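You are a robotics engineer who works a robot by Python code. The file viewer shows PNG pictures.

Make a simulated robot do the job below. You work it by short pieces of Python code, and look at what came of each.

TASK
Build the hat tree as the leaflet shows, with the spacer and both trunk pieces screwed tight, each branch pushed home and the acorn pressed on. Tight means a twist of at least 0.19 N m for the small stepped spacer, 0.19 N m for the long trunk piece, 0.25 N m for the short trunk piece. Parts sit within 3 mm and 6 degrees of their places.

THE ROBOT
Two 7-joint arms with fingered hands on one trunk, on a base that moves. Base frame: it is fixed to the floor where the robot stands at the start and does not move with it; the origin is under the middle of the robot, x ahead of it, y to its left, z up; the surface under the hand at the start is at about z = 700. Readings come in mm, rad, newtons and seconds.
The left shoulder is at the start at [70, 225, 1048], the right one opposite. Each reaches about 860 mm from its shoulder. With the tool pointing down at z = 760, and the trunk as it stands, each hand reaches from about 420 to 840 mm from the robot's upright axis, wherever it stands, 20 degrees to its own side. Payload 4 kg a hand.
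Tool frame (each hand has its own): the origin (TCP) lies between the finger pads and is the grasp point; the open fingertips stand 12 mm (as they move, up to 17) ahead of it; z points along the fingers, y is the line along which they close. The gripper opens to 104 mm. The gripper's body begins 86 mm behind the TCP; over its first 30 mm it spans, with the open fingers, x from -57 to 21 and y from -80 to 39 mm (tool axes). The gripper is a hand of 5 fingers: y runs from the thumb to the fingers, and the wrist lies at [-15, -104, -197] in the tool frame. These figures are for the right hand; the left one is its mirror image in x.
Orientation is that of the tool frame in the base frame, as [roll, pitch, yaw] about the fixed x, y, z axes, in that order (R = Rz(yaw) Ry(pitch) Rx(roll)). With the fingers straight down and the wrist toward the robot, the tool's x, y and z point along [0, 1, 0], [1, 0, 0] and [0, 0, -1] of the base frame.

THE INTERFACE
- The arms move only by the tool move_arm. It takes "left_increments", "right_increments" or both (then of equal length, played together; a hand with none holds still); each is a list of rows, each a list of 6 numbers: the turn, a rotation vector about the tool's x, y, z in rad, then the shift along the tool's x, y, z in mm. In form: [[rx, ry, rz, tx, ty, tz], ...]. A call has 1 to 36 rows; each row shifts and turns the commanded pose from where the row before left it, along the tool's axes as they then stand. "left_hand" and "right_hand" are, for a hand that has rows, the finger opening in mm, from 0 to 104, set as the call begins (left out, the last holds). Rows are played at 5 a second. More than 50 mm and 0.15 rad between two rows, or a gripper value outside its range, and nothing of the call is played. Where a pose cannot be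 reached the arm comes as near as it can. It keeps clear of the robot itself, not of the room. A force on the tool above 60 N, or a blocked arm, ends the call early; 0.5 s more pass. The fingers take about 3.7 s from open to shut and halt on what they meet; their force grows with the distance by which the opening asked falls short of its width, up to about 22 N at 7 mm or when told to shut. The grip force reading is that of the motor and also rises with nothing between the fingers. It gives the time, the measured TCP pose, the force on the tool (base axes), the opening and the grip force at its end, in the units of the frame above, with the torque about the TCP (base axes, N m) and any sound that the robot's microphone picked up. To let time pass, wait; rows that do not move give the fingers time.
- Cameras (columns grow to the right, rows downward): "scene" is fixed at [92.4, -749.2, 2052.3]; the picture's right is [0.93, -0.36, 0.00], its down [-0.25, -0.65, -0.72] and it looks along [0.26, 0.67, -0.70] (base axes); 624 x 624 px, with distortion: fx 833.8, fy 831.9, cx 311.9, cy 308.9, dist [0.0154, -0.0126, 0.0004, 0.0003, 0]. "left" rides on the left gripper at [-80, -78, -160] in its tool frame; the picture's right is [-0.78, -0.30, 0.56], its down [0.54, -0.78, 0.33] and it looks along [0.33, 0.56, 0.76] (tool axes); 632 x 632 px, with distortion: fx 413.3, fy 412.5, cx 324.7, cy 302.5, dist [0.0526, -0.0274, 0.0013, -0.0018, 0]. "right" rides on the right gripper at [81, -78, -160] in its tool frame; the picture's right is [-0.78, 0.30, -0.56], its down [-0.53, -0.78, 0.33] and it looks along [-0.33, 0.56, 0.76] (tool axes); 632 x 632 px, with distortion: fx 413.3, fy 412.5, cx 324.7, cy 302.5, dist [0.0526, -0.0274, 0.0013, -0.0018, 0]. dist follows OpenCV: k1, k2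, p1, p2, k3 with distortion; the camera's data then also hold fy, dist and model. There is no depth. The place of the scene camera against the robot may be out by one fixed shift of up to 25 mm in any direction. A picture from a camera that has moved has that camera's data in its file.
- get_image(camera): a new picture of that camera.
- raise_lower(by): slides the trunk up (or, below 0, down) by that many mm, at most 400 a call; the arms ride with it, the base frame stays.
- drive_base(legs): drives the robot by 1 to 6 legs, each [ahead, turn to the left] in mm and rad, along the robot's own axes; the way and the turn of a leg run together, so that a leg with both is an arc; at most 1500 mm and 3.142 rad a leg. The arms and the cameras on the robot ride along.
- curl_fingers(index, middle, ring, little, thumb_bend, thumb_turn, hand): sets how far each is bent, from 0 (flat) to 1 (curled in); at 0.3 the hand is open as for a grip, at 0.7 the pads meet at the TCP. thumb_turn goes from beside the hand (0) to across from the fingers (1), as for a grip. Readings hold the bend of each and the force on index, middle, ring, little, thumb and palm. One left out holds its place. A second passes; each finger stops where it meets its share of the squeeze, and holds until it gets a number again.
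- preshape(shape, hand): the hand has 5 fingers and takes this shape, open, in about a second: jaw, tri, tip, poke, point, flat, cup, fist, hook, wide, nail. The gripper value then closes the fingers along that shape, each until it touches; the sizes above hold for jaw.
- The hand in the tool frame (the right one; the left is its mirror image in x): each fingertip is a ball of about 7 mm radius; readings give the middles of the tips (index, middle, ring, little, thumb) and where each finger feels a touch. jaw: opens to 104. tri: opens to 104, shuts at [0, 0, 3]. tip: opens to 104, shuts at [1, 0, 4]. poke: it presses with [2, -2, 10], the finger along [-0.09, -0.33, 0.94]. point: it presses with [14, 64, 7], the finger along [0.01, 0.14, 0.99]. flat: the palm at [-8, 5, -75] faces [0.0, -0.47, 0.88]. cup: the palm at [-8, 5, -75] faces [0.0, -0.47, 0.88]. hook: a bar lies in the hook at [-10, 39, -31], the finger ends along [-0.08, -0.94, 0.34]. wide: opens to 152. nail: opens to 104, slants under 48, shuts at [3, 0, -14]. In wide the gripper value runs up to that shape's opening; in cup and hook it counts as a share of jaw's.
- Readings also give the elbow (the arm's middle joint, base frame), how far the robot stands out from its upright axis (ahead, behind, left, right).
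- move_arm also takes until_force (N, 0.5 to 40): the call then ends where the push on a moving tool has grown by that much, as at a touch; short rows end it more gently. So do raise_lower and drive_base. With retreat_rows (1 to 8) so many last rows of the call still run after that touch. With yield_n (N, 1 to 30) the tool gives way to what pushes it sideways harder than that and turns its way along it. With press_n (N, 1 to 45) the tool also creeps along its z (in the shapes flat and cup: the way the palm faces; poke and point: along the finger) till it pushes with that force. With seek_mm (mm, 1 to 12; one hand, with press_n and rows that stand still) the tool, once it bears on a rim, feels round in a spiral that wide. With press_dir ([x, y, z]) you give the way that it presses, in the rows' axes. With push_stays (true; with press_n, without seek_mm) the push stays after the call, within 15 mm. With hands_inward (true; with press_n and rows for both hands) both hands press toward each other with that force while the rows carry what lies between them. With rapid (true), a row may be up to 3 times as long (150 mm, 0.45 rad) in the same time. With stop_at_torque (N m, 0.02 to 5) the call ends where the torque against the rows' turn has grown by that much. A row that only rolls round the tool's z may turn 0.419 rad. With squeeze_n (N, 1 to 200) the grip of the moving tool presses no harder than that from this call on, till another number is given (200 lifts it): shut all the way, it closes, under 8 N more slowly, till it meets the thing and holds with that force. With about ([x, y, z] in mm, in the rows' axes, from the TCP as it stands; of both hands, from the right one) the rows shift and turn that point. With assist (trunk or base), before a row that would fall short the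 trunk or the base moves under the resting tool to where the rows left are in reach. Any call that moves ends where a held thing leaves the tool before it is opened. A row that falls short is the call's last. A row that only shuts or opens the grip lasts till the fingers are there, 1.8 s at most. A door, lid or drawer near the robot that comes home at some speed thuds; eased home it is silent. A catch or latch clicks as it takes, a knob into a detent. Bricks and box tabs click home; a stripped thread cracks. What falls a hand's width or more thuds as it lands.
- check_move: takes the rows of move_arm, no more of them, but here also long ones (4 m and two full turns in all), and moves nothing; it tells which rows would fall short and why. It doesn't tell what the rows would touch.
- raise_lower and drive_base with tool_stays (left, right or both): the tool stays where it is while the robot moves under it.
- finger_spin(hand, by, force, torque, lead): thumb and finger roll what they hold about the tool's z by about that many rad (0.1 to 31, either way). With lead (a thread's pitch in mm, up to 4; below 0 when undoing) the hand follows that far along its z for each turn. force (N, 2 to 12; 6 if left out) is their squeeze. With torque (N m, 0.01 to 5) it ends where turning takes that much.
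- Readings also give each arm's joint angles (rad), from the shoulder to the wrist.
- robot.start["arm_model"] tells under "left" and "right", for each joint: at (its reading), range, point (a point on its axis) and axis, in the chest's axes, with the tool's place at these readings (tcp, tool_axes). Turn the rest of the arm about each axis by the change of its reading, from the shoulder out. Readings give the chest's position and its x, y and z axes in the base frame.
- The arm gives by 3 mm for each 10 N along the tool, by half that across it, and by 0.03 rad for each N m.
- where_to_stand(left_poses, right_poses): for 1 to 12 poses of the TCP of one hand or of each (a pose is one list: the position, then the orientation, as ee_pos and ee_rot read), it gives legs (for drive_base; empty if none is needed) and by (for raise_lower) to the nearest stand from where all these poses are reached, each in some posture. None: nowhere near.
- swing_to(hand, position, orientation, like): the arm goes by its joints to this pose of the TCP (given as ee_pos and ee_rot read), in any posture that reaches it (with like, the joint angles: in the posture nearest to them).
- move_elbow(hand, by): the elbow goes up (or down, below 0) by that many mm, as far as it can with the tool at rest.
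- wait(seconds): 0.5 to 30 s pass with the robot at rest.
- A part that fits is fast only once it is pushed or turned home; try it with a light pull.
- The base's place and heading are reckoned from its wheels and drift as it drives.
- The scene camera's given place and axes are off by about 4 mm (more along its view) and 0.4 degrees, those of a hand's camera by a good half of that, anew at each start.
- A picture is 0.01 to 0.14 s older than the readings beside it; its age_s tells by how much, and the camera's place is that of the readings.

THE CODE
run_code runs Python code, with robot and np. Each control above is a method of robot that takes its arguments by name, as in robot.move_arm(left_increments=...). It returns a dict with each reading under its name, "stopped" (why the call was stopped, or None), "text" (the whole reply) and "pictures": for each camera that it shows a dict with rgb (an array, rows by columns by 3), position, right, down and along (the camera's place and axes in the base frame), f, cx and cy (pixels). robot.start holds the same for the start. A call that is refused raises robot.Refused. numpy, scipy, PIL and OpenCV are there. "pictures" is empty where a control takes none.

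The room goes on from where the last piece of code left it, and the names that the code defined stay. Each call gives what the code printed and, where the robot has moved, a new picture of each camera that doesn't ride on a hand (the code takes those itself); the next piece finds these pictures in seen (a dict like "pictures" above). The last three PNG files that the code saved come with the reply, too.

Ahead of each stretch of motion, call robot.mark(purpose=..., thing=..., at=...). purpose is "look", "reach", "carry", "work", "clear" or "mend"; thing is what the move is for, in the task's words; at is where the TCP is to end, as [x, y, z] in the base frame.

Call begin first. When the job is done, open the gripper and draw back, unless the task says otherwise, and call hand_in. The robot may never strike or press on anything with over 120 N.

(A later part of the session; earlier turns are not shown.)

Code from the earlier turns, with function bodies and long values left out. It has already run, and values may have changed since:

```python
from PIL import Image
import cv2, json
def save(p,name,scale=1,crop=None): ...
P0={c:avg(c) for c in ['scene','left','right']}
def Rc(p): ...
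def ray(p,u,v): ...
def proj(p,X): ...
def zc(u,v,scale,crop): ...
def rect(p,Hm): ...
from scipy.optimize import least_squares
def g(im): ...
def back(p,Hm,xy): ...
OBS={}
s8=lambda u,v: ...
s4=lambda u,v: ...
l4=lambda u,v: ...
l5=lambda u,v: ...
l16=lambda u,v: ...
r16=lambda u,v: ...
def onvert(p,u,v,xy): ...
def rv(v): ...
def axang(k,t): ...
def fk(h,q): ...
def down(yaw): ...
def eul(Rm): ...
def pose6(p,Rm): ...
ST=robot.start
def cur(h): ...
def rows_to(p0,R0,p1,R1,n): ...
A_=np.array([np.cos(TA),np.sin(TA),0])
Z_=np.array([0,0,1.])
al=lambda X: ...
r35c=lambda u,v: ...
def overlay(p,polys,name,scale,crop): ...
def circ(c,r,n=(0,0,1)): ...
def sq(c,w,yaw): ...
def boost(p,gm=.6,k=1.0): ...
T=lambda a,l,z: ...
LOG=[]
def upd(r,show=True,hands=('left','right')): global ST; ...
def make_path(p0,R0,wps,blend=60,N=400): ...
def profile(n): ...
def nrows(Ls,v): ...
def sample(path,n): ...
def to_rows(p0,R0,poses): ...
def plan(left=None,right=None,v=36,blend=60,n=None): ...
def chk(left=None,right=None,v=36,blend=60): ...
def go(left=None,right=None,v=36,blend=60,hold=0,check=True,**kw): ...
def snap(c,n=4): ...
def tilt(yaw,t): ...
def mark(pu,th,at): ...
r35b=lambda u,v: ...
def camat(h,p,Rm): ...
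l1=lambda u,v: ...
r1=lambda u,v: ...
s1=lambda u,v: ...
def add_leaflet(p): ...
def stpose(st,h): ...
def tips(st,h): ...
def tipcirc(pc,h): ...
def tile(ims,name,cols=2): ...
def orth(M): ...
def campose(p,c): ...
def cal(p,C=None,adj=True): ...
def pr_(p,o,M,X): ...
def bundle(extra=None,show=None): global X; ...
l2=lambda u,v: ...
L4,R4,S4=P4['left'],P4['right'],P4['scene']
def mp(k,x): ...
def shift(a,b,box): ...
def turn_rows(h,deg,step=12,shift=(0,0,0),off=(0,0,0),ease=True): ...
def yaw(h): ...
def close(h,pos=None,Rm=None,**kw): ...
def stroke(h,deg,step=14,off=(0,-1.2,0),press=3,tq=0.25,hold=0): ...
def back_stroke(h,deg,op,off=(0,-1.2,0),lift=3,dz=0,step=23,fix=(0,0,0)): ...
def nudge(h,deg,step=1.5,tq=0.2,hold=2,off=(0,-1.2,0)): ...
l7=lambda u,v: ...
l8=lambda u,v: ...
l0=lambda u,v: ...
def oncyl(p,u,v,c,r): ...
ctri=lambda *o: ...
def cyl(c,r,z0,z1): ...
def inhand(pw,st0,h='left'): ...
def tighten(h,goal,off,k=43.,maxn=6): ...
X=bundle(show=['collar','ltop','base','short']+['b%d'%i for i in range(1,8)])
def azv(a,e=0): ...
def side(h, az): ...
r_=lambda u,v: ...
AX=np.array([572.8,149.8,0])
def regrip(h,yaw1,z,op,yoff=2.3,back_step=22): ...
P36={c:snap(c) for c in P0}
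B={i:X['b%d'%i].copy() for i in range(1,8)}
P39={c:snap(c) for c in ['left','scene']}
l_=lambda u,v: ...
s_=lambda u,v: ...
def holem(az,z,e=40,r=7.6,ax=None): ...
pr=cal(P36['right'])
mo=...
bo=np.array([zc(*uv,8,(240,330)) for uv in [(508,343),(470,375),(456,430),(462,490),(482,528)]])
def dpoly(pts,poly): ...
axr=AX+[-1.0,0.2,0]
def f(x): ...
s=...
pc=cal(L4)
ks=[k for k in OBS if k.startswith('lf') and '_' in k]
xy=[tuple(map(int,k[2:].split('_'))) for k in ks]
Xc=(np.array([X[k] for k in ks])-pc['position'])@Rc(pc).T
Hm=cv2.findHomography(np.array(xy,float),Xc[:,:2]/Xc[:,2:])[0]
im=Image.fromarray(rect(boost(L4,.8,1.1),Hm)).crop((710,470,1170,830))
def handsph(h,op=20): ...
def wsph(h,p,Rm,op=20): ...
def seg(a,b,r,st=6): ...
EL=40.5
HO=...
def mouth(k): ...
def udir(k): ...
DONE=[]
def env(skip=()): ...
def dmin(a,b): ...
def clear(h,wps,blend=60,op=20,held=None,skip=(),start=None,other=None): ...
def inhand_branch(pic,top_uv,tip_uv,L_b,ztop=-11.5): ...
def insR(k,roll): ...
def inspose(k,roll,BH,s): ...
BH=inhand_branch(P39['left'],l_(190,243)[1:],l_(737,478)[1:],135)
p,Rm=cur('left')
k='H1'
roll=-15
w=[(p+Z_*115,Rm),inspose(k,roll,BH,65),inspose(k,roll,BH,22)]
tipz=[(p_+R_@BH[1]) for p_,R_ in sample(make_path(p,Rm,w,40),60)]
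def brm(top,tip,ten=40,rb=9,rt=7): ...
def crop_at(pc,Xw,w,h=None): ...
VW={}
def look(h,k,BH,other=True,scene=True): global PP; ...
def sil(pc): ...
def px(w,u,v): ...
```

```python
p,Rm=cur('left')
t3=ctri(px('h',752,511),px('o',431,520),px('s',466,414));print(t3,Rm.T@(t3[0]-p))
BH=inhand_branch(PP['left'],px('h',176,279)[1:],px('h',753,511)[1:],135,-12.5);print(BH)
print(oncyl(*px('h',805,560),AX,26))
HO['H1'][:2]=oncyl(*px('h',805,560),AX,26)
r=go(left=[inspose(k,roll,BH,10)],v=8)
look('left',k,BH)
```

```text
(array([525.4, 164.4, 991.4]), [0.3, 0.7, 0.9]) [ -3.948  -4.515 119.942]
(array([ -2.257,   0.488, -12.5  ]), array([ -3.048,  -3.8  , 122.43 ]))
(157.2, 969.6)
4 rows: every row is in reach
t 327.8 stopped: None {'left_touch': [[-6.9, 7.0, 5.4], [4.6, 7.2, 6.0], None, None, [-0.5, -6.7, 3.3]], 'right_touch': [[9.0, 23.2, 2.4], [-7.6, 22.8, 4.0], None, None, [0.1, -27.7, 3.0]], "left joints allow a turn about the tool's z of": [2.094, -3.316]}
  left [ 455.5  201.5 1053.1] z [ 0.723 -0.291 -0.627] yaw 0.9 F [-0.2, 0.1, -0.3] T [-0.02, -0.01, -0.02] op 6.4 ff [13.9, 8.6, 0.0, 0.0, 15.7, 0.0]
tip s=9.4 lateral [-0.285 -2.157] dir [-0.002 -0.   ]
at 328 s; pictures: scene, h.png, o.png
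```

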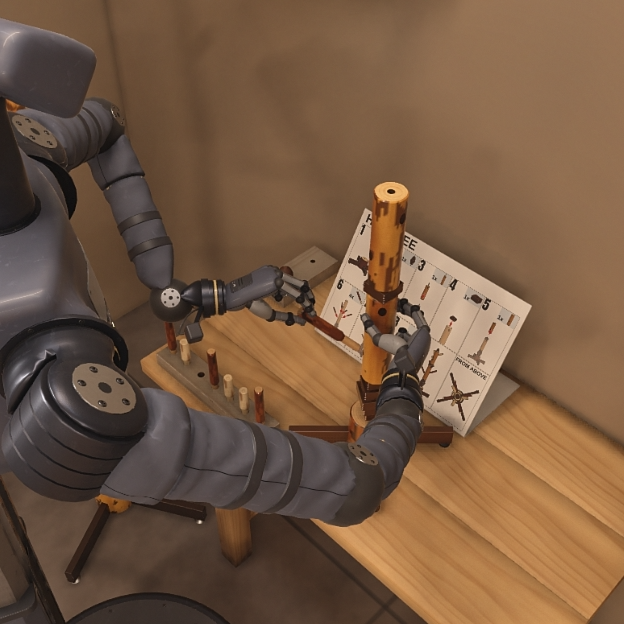

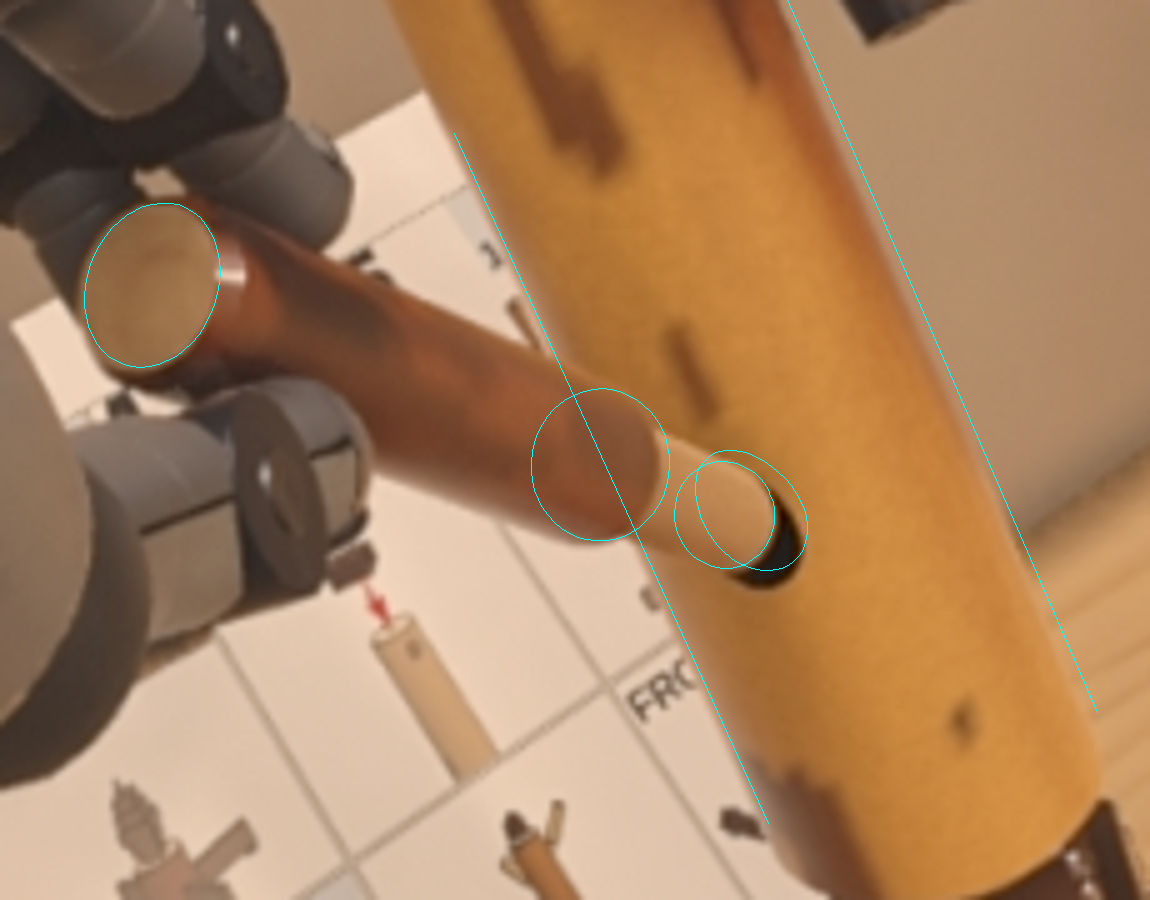

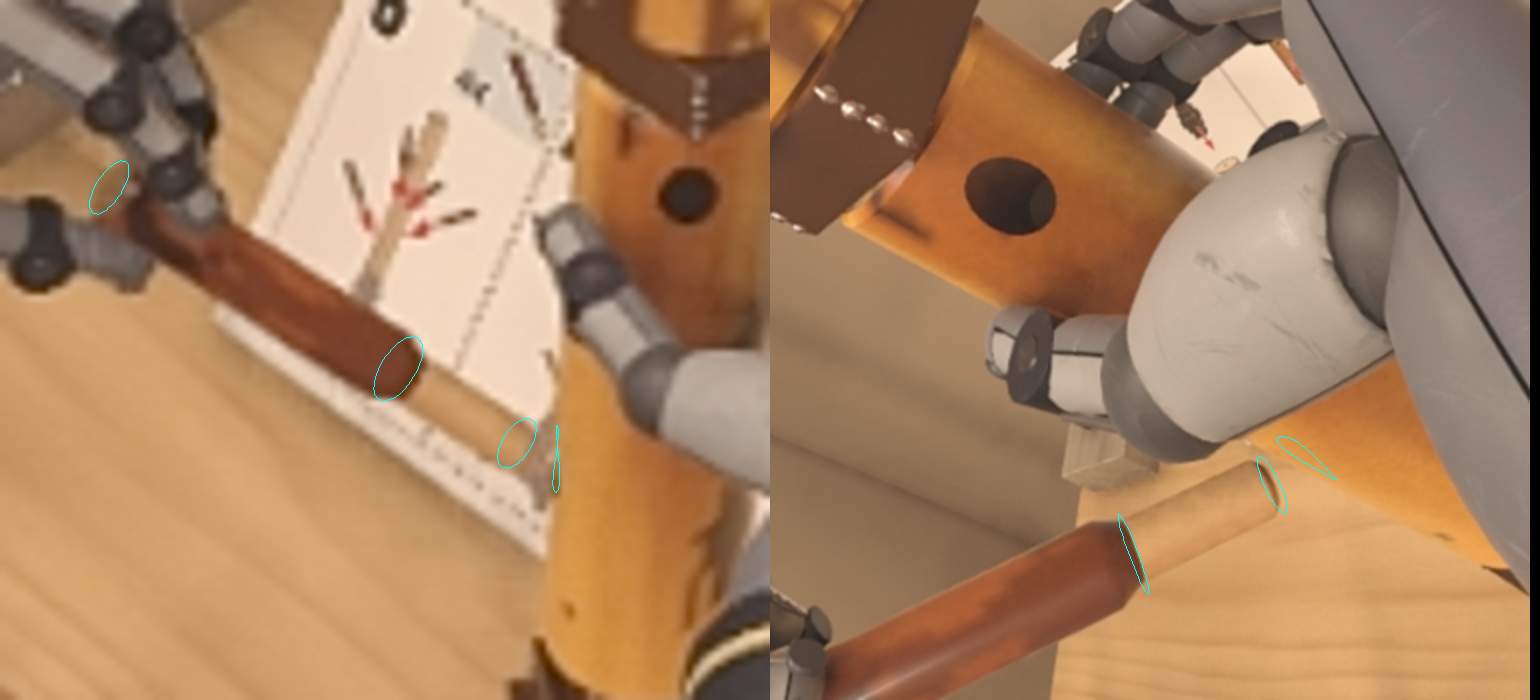

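```python
HO['H1'][:2]=oncyl(*px('h',750,528),AX,26);print(HO['H1'])
def tipinfo(h,k,BH):
    p,Rm=cur(h);q=p+Rm@BH[1]-mouth(k);F=np.array(ST.get(h+'_mean force',ST[h+'_wrist_force']))
    print('tip s=%.1f lateral'%(q@udir(k)),insR(k,0).T[:2]@q,'F(x,y,axial)',insR(k,0).T@F*[1,1,-1]);return q@udir(k)
s0=tipinfo('left',k,BH)
mark('work','dark branch',mouth(k)+udir(k)*90)
p,Rm=cur('left')
r=go(left=[(p-udir(k)*(s0+32),Rm)],v=3.5,until_force=5)
tipinfo('left',k,BH);print(r['right_wrist_force'])
look('left',k,BH)
```

```text
[155.4, 967.0, 135]
tip s=11.1 lateral [-1.371 -0.163] F(x,y,axial) [ 0.008 -0.373 -0.025]
16 rows: every row is in reach
t 330.1 stopped: stopped in row 9 (left hand): the force on the tool changed by as much as was asked; the commanded pose now lies on the row's line, as far along as the tool got {'left_touch': [[-8.8, 6.4, 3.3], [5.1, 7.0, 3.3], None, None, [0.4, -7.0, 2.8]], 'right_touch': [[9.4, 22.9, 2.8], [-9.0, 23.2, 3.0], None, None, [1.9, -27.4, 2.7]], "left joints allow a turn about the tool's z of": [2.094, -3.316], 'stopped in row 9 (left hand)': "the force on the tool changed by as much as was asked; the commanded pose now lies on the row's line, as far along as the tool got"}
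  left [ 465.9  195.5 1043.6] z [ 0.723 -0.289 -0.628] yaw 1.0 F [-0.2, 0.1, -1.3] T [0.01, 0.0, -0.01] op 4.7 ff [12.7, 5.9, 0.0, 0.0, 16.1, 0.1]
tip s=-4.2 lateral [-2.345  0.258] F(x,y,axial) [ 0.008 -1.134 -0.674]
[0.3, -1.4, 0.8]
tip s=-4.2 lateral [-2.345  0.258] dir [ 0.023 -0.001]
at 330 s; pictures: scene, h.png, o.png
```

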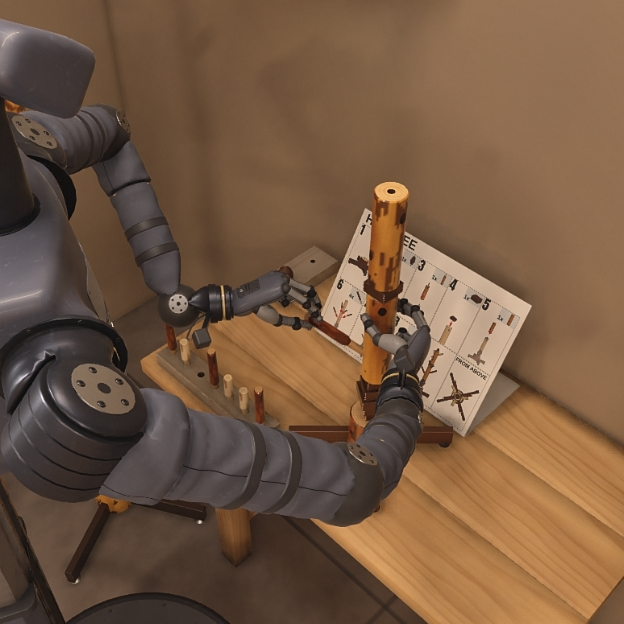

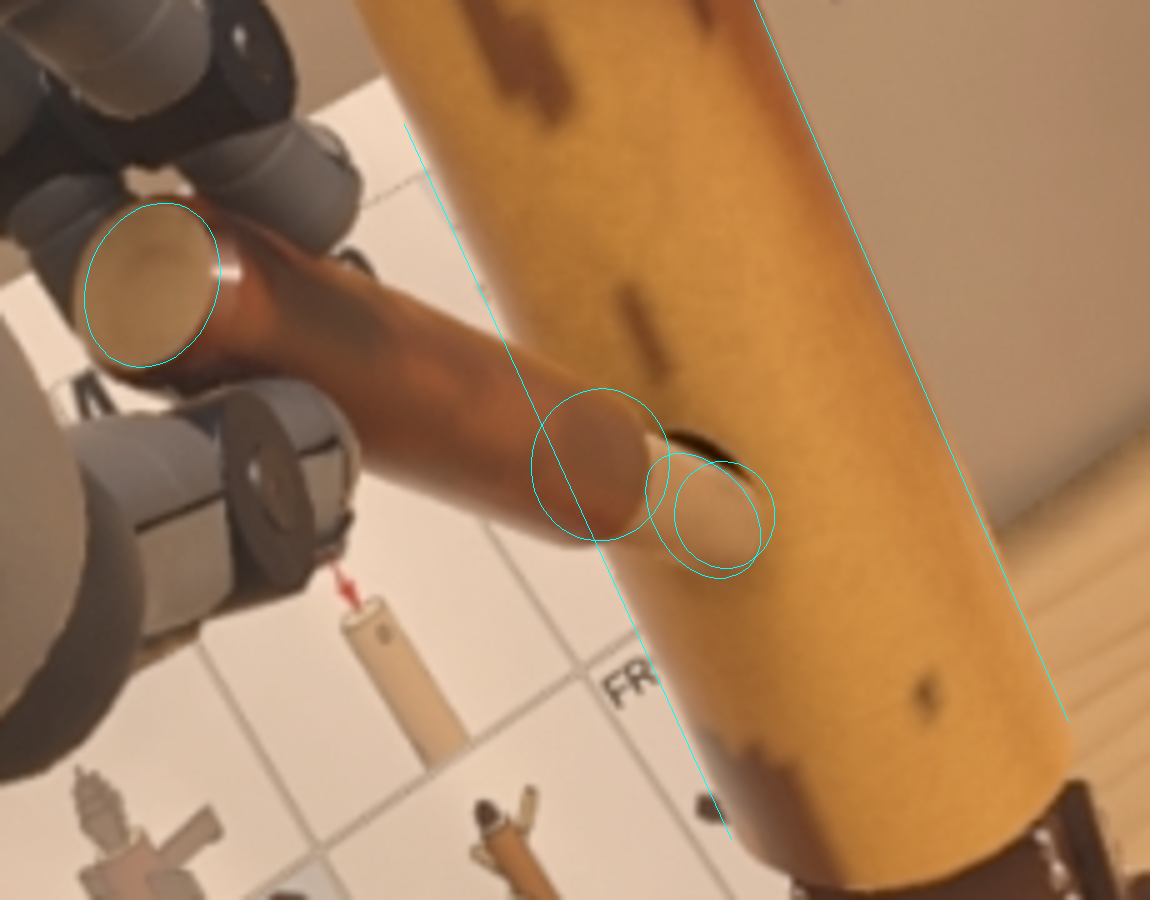

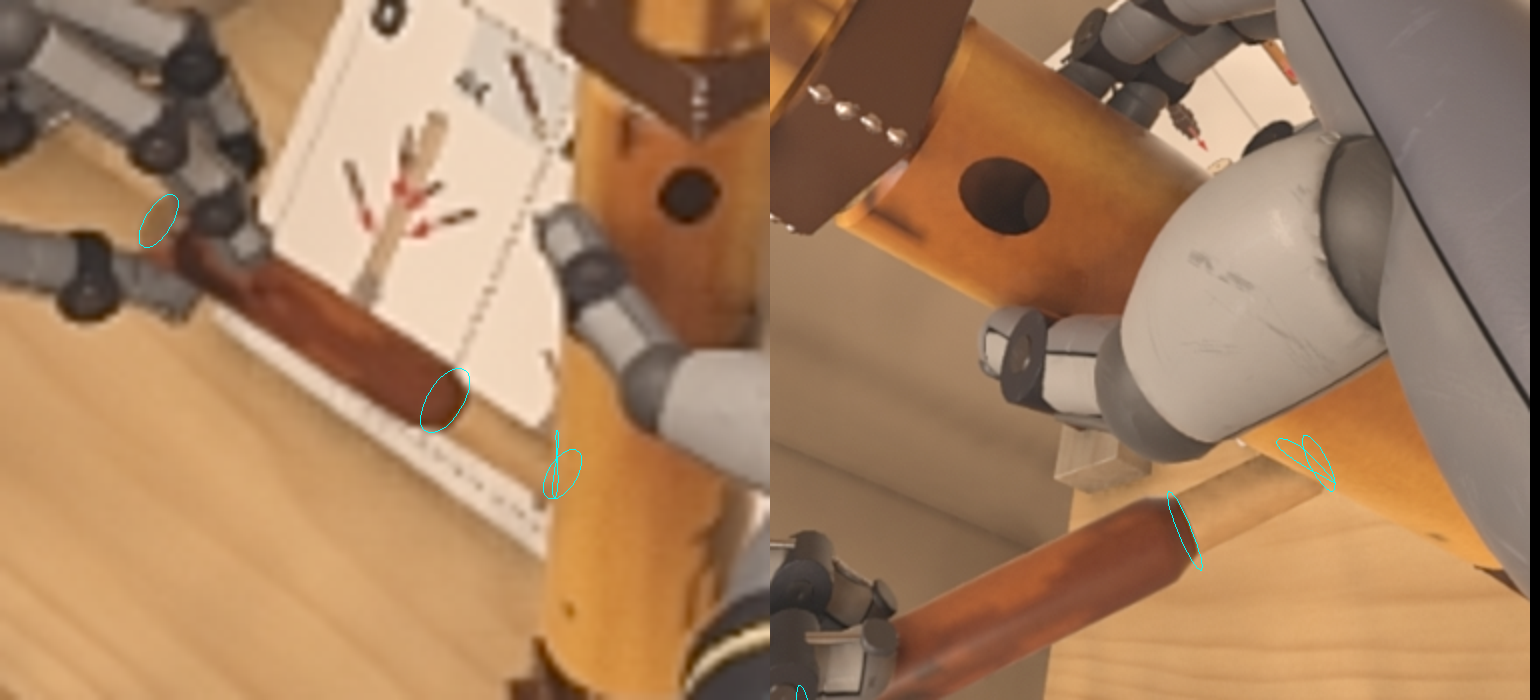

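```python
HO['H1'][:2]=[157.2,969.3]
p,Rm=cur('left');p1=p+Rm@[-1.3,1.3,0]
r=go(left=[(p1,Rm),(p1-udir(k)*29,Rm)],v=2.5,blend=0.5,until_force=5)
tipinfo('left',k,BH);print(r['right_wrist_force'])
look('left',k,BH)
```

```text
16 rows: every row is in reach
t 331.6 stopped: stopped in row 5 (left hand): the force on the tool changed by as much as was asked; the commanded pose now lies on the row's line, as far along as the tool got {'left_touch': [[-10.2, 12.9, 4.6], [5.0, 6.5, 4.5], None, None, [1.4, -0.9, 1.7]], 'right_touch': [[9.2, 22.8, 3.3], [-7.0, 22.9, 2.9], None, None, [0.6, -28.2, 2.9]], "left joints allow a turn about the tool's z of": [2.094, -3.316], 'stopped in row 5 (left hand)': "the force on the tool changed by as much as was asked; the commanded pose now lies on the row's line, as far along as the tool got"}
  left [ 468.8  193.  1043.5] z [ 0.723 -0.289 -0.628] yaw 1.0 F [-0.6, 0.9, -0.1] T [-0.01, -0.01, 0.01] op 5.3 ff [19.0, 16.2, 0.0, 0.0, 16.2, 0.0]
tip s=-8.5 lateral [-2.813  0.758] F(x,y,axial) [ 0.597 -0.662  0.621]
[1.6, -0.3, 0.2]
tip s=-8.5 lateral [-2.813  0.758] dir [-0.001 -0.001]
at 332 s; pictures: scene, h.png, o.png
```

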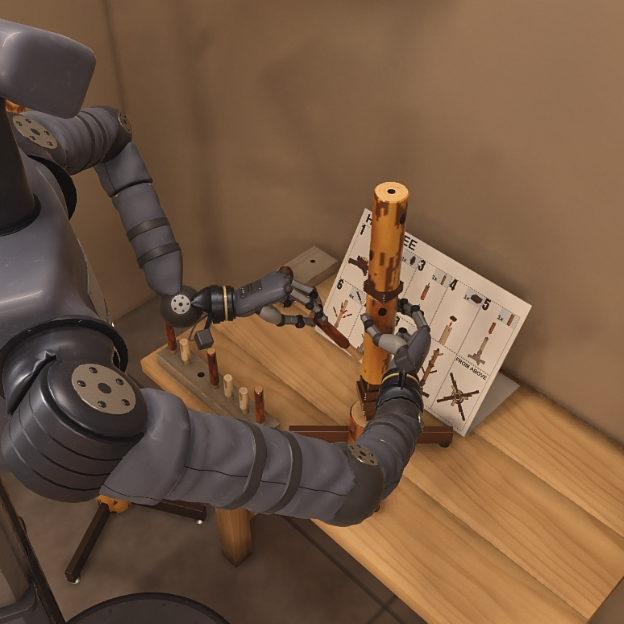

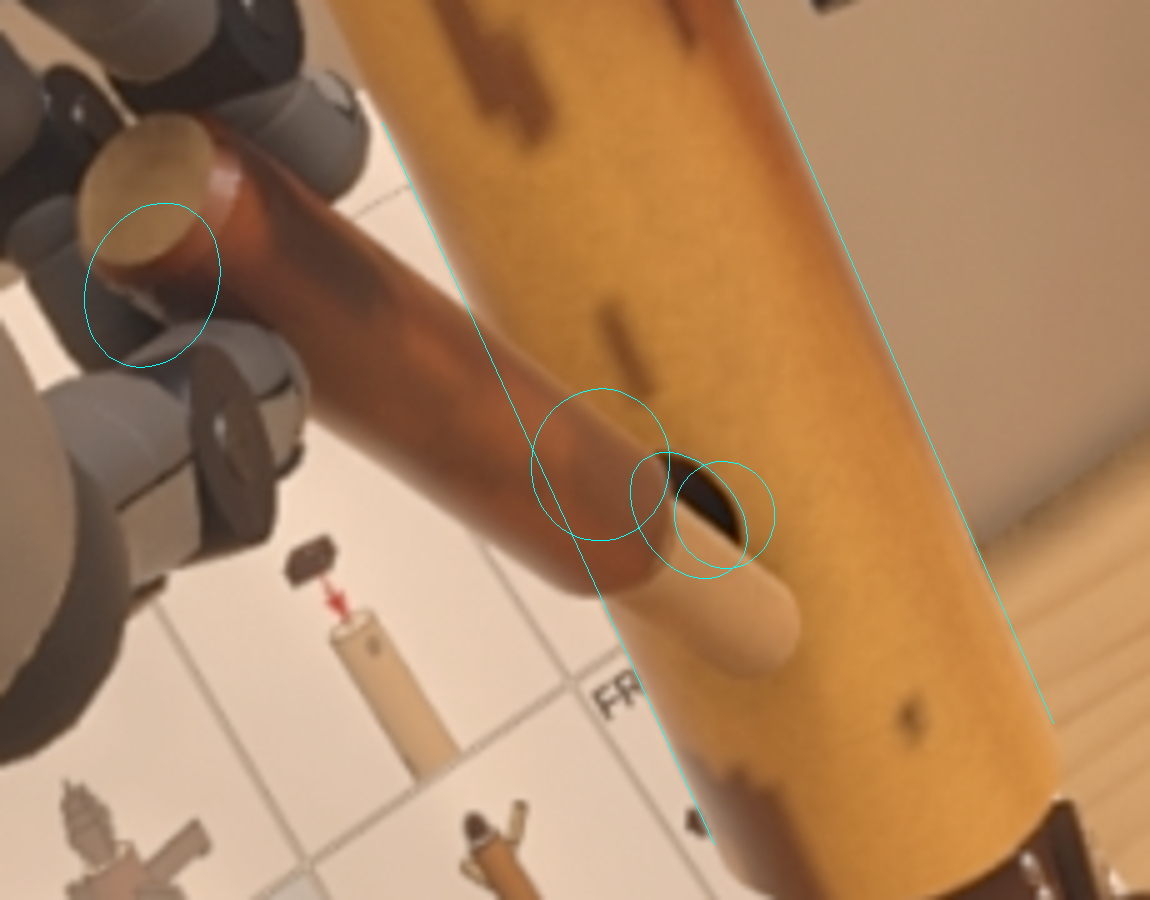

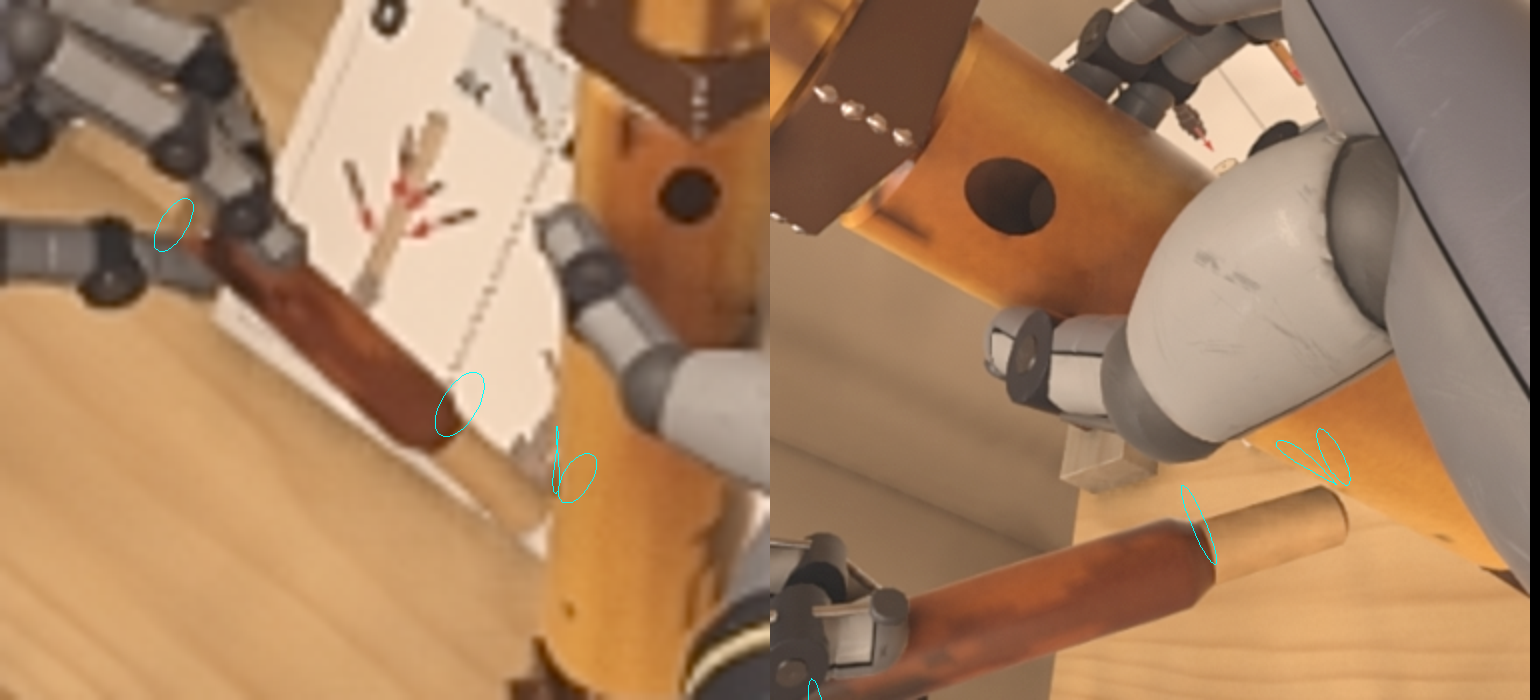

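```python
p,Rm=cur('left');print(ST['left_fingertips'],ST['left_bend'])
t3=ctri(px('h',750,622),px('o',571,513),px('s',538,513));print(t3,Rm.T@(t3[0]-p))
for zt in (-11,-13,-15): print(inhand_branch(PP['left'],px('h',147,190)[1:],px('h',751,623)[1:],135,zt))
for l in LOG[-4:]:
    p_,R_=stpose(l,'left');q=fk('left',l['left_joint angles']);print(p_+R_@[0,0,122],q[0]+q[1]@[0,0,122]+l['chest position'],l['left_joint angles'],l['chest position'],l['left_fingertips'][:2],l['left_fingertips'][4])
save(boost(PP['left'],.6,1.1),'l.png',5,(200,230,420,450));r=robot.get_image(camera='left')
```

```text
[[-12.4, 15.3, 6.2], [10.4, 7.0, 2.4], [25.5, -3.9, -66.1], [36.6, -5.2, -70.9], [1.5, -5.9, 0.7]] [0.61, 0.71, 1.0, 1.0, 0.68, 1.0]
(array([542.8, 157.3, 955.2]), [0.7, 0.9, 1.2]) [ -1.027 -18.137 119.237]
(array([ -4.121,   9.618, -11.   ]), array([  0.11 , -17.542, 121.172]))
(array([ -5.151,   8.434, -13.   ]), array([ -0.424, -17.944, 119.314]))
(array([ -6.181,   7.249, -15.   ]), array([ -0.96 , -18.347, 117.448]))
[530.69  167.655 992.679] [531.259 167.462 992.739] [0.838, 1.07, -2.021, 2.047, -1.203, -1.262, 2.459] [1.8, 1.1, 1436.6] [[-9.0, 10.7, 4.7], [8.8, 9.9, 3.6]] [0.3, -12.7, 3.1]
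[543.664 166.011 976.603] [544.625 165.008 978.244] [0.829, 1.023, -2.005, 1.977, -1.194, -1.253, 2.471] [1.9, 1.0, 1436.6] [[-9.0, 10.7, 4.7], [8.8, 9.9, 3.6]] [0.3, -12.7, 3.1]
[554.054 160.186 967.012] [555.359 160.601 965.082] [0.819, 0.981, -1.988, 1.915, -1.185, -1.243, 2.491] [1.0, 0.4, 1435.6] [[-11.8, 10.1, 5.0], [8.9, 9.7, 3.0]] [2.1, -12.4, 2.9]
[556.954 157.686 966.912] [557.525 156.798 965.665] [0.817, 0.974, -1.979, 1.915, -1.178, -1.239, 2.482] [1.3, 0.1, 1435.6] [[-12.4, 15.3, 6.2], [10.4, 7.0, 2.4]] [1.5, -5.9, 0.7]
at 332 s; pictures: l.png
```

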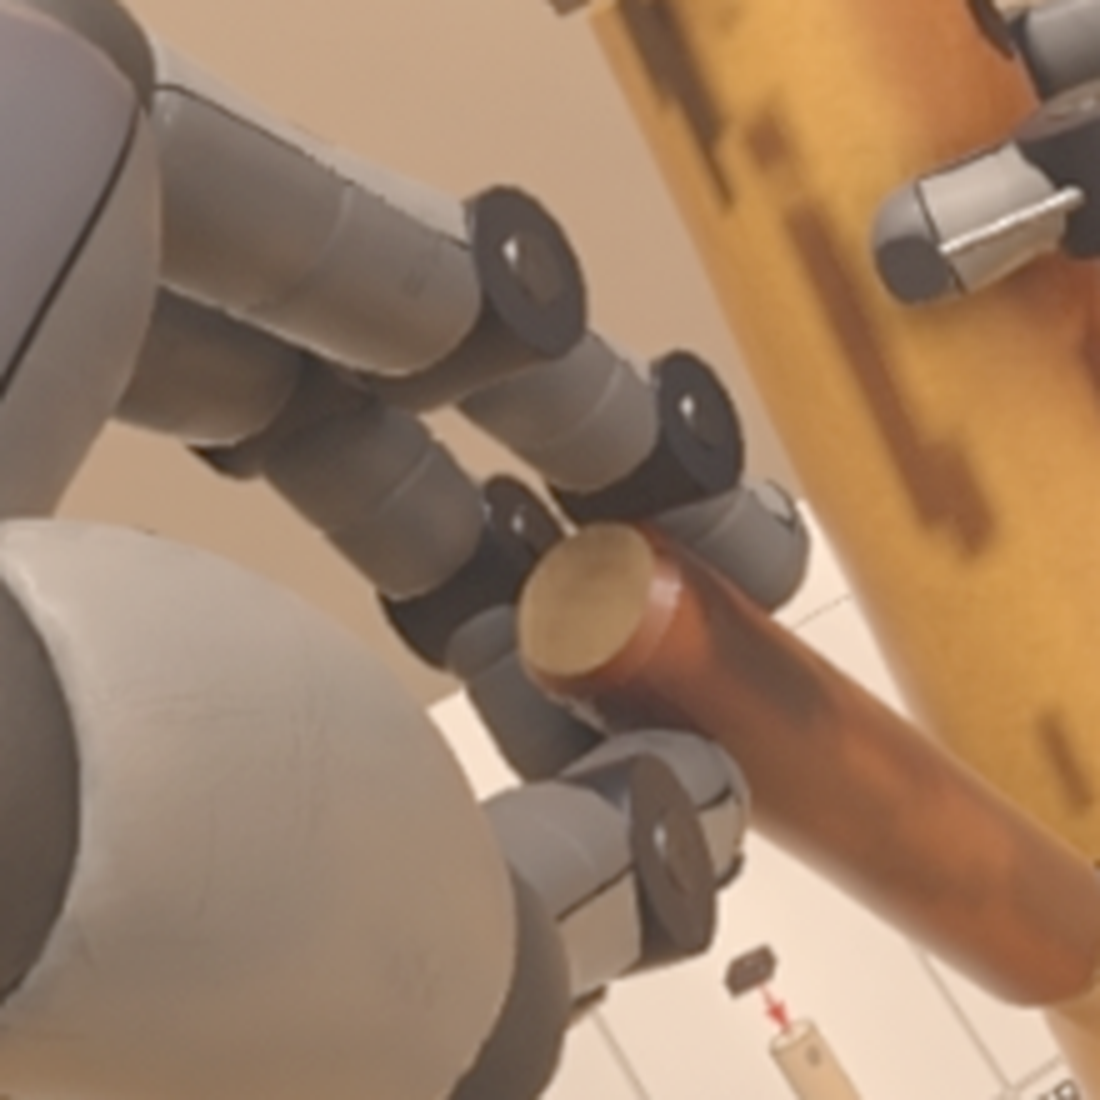

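```python
BH=(np.array([-5.1,8.4,-13]),np.array([-0.6,-18,119.3]))
def inspose(k,roll,BH,s,up=0,dx=0):
    d=BH[1]-BH[0];d/=np.linalg.norm(d);Rm=insR(k,roll)@rv(np.cross(d,Z_)/max(np.linalg.norm(d[:2]),1e-9)*np.arcsin(np.linalg.norm(d[:2])));return mouth(k)+udir(k)*s+insR(k,0)@[dx,up,0]-Rm@BH[1],Rm
mark('mend','dark branch',inspose(k,roll,BH,-30)[0])
w=[(p+azv(157)*8+Z_*3,Rm),inspose(k,roll,BH,17,2)]
print(min(np.linalg.norm((p_+R_@BH[1]-AX)[:2]) for p_,R_ in sample(make_path(p,Rm,w,5),40)))
r=go(left=w,v=12,blend=5)
look('left',k,BH)
```

```text
31.17672060584057
7 rows: every row is in reach
t 333.2 stopped: None {'left_touch': [[-9.2, 11.9, 4.8], [5.0, 4.3, 3.6], None, None, [2.3, -0.7, 1.9]], 'right_touch': [[9.1, 22.8, 3.8], [-7.4, 23.2, 3.2], None, None, [0.6, -28.2, 3.4]], "left joints allow a turn about the tool's z of": [4.189, -3.491]}
  left [ 449.8  204.2 1055.5] z [ 0.809 -0.328 -0.487] yaw 5.5 F [-0.9, 0.0, -0.3] T [0.01, 0.04, -0.01] op 4.9 ff [17.1, 11.1, 0.0, 0.0, 11.6, 0.0]
tip s=18.0 lateral [-1.302  1.659] dir [-0.006 -0.001]
at 333 s; pictures: scene, h.png, o.png
```

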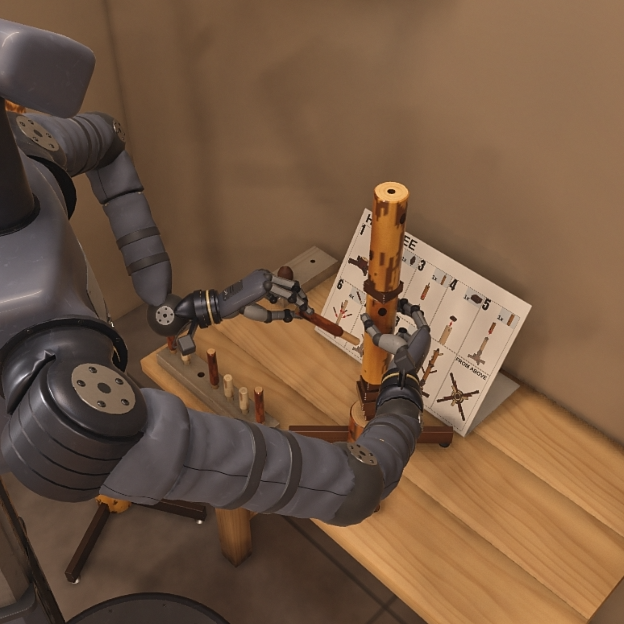

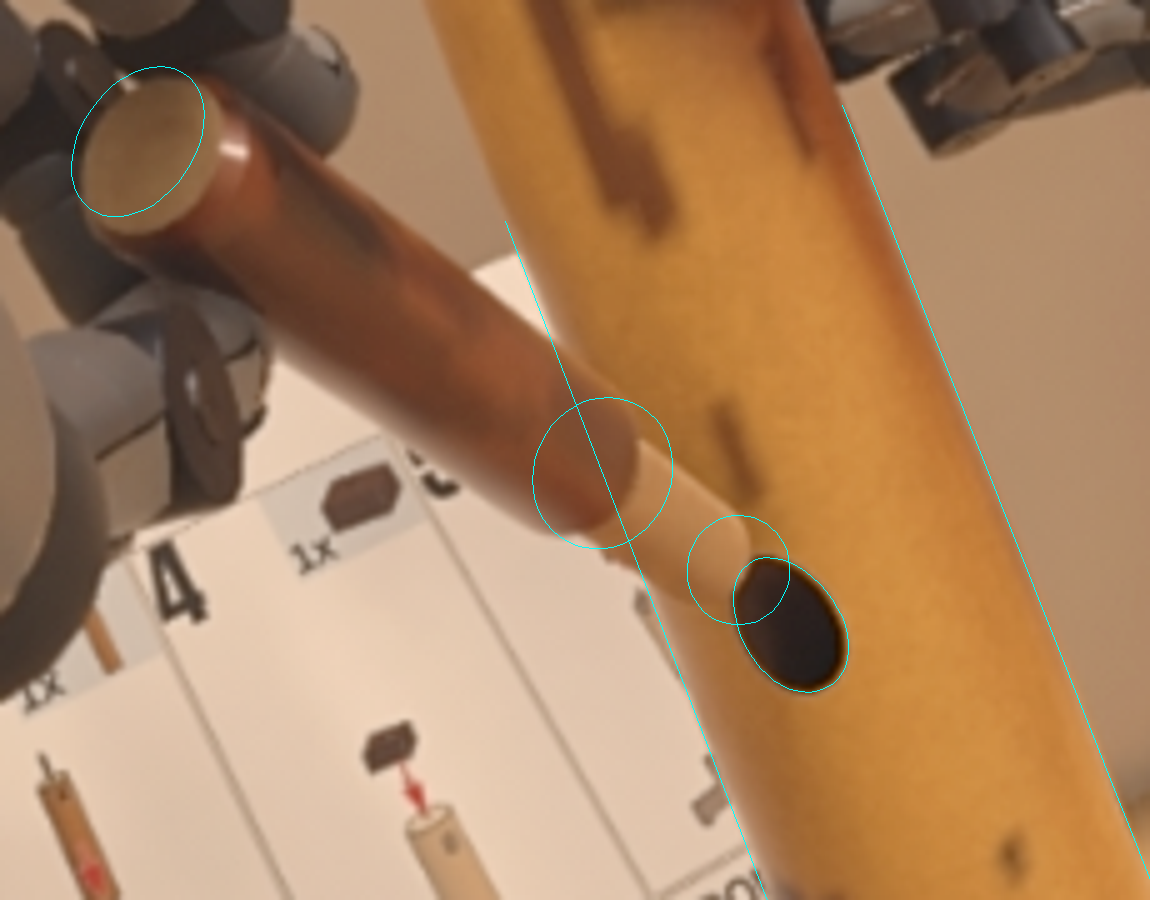

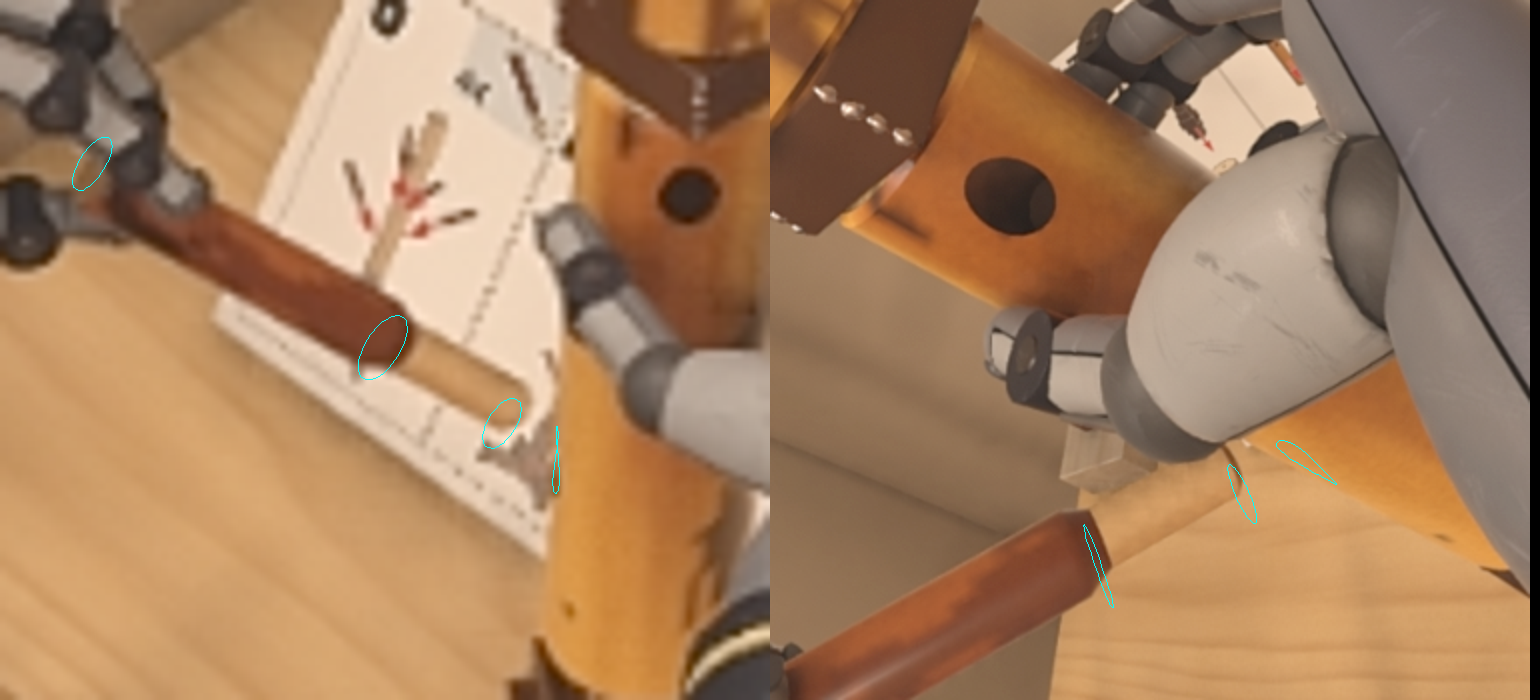

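```python
p,Rm=cur('left');print(ST['left_fingertips'],ST['left_grip_force'])
t3=ctri(px('h',700,555),px('o',461,466),px('s',512,407));print(t3,Rm.T@(t3[0]-p))
BH=inhand_branch(PP['left'],px('h',152,156)[1:],px('h',701,556)[1:],135,-12.5);print(BH)
tipinfo('left',k,BH)
r=go(left=[inspose(k,roll,BH,11,2)],v=8)
look('left',k,BH)
```

```text
[[-12.4, 15.3, 6.2], [10.3, 5.6, 1.5], [25.5, -3.9, -66.1], [36.6, -5.2, -70.9], [4.8, -6.9, 1.4]] 15.2
(array([540.2, 167.8, 984.9]), [0.0, 0.8, 0.8]) [  3.713 -13.697 119.499]
(array([ -5.789,   6.51 , -12.5  ]), array([  3.94 , -13.554, 120.646]))
tip s=17.4 lateral [4.228 5.005] F(x,y,axial) [-0.349 -0.767  0.436]
4 rows: every row is in reach
t 334.4 stopped: None {'left_touch': [[-8.1, 12.1, 4.8], [5.1, 6.6, 4.0], None, None, [2.9, -0.6, 1.5]], 'right_touch': [[9.0, 23.3, 2.8], [-8.0, 22.9, 2.3], None, None, [1.5, -28.2, 3.1]], "left joints allow a turn about the tool's z of": [2.269, -3.491]}
  left [ 455.5  203.4 1050.9] z [ 0.779 -0.359 -0.514] yaw 4.4 F [0.1, -0.9, -1.0] T [-0.02, 0.01, 0.0] op 4.6 ff [16.7, 11.0, 0.0, 0.1, 11.4, 0.1]
tip s=10.0 lateral [0.775 1.334] dir [0.003 0.004]
at 334 s; pictures: scene, h.png, o.png
```

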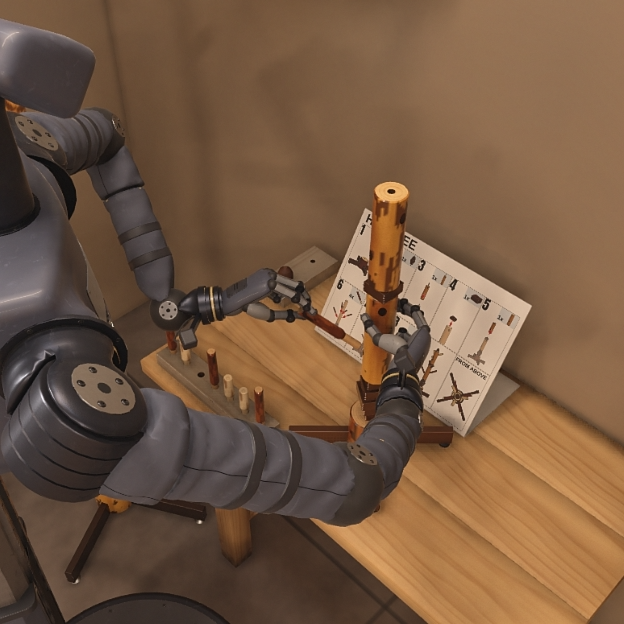

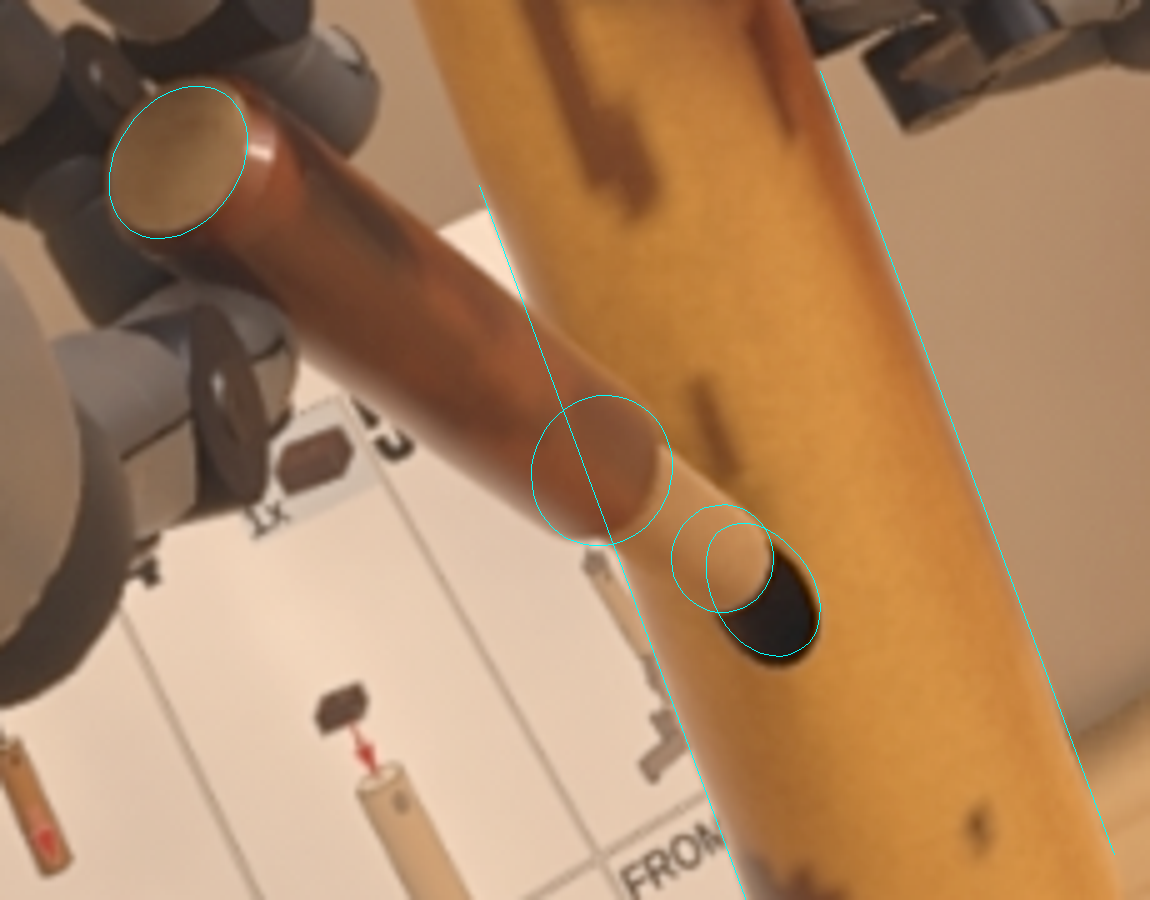

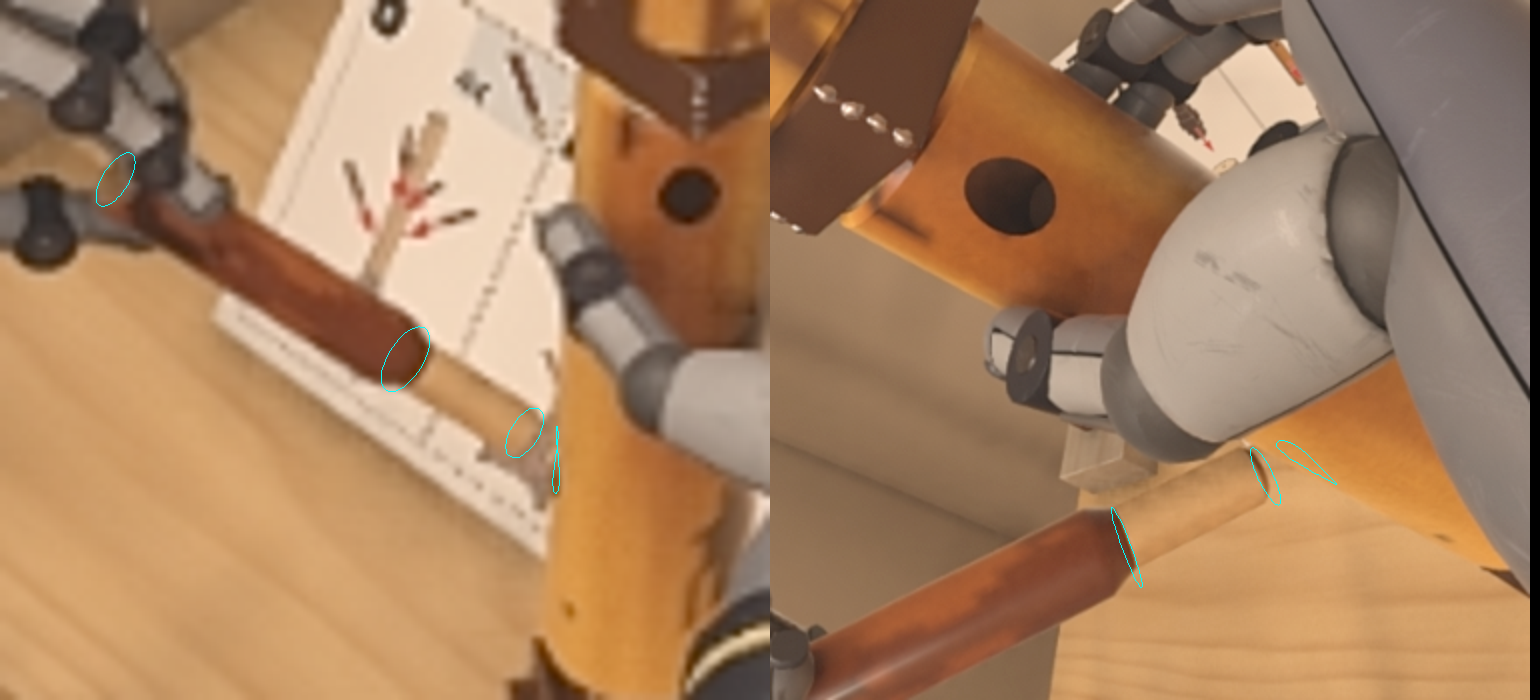

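```python
mark('work','dark branch',inspose(k,roll,BH,-32)[0])
p,Rm=cur('left');p1=p-udir(k)*2+insR(k,0)@[-0.4,-0.3,0]
r=go(left=[(p1,Rm),(p1-udir(k)*40,Rm)],v=2.5,blend=0.5,until_force=3)
tipinfo('left',k,BH);print(r['right_wrist_force'])
look('left',k,BH)
```

```text
20 rows: every row is in reach
t 339.1 stopped: stopped in row 20 (left hand): the force on the tool changed by as much as was asked; the commanded pose now lies on the row's line, as far along as the tool got {'left_touch': [[-12.5, 10.4, 4.4], None, None, None, [1.0, -1.2, 0.2]], 'right_touch': [[9.0, 22.7, 3.0], [-7.7, 23.2, 3.0], None, None, [1.1, -27.7, 3.0]], "left joints allow a turn about the tool's z of": [2.443, -3.491], 'stopped in row 20 (left hand)': "the force on the tool changed by as much as was asked; the commanded pose now lies on the row's line, as far along as the tool got"}
  left [ 484.6  192.9 1025.5] z [ 0.78  -0.358 -0.514] yaw 4.3 F [0.7, 0.8, 0.1] T [-0.03, 0.06, 0.03] op 4.6 ff [16.9, 0.0, 0.1, 0.0, 18.5, 0.0]
tip s=-30.0 lateral [2.542 2.071] F(x,y,axial) [ 1.009  0.294 -0.19 ]
[0.8, 0.3, 0.3]
tip s=-30.0 lateral [2.542 2.071] dir [0.004 0.004]
at 339 s; pictures: scene, h.png, o.png
```

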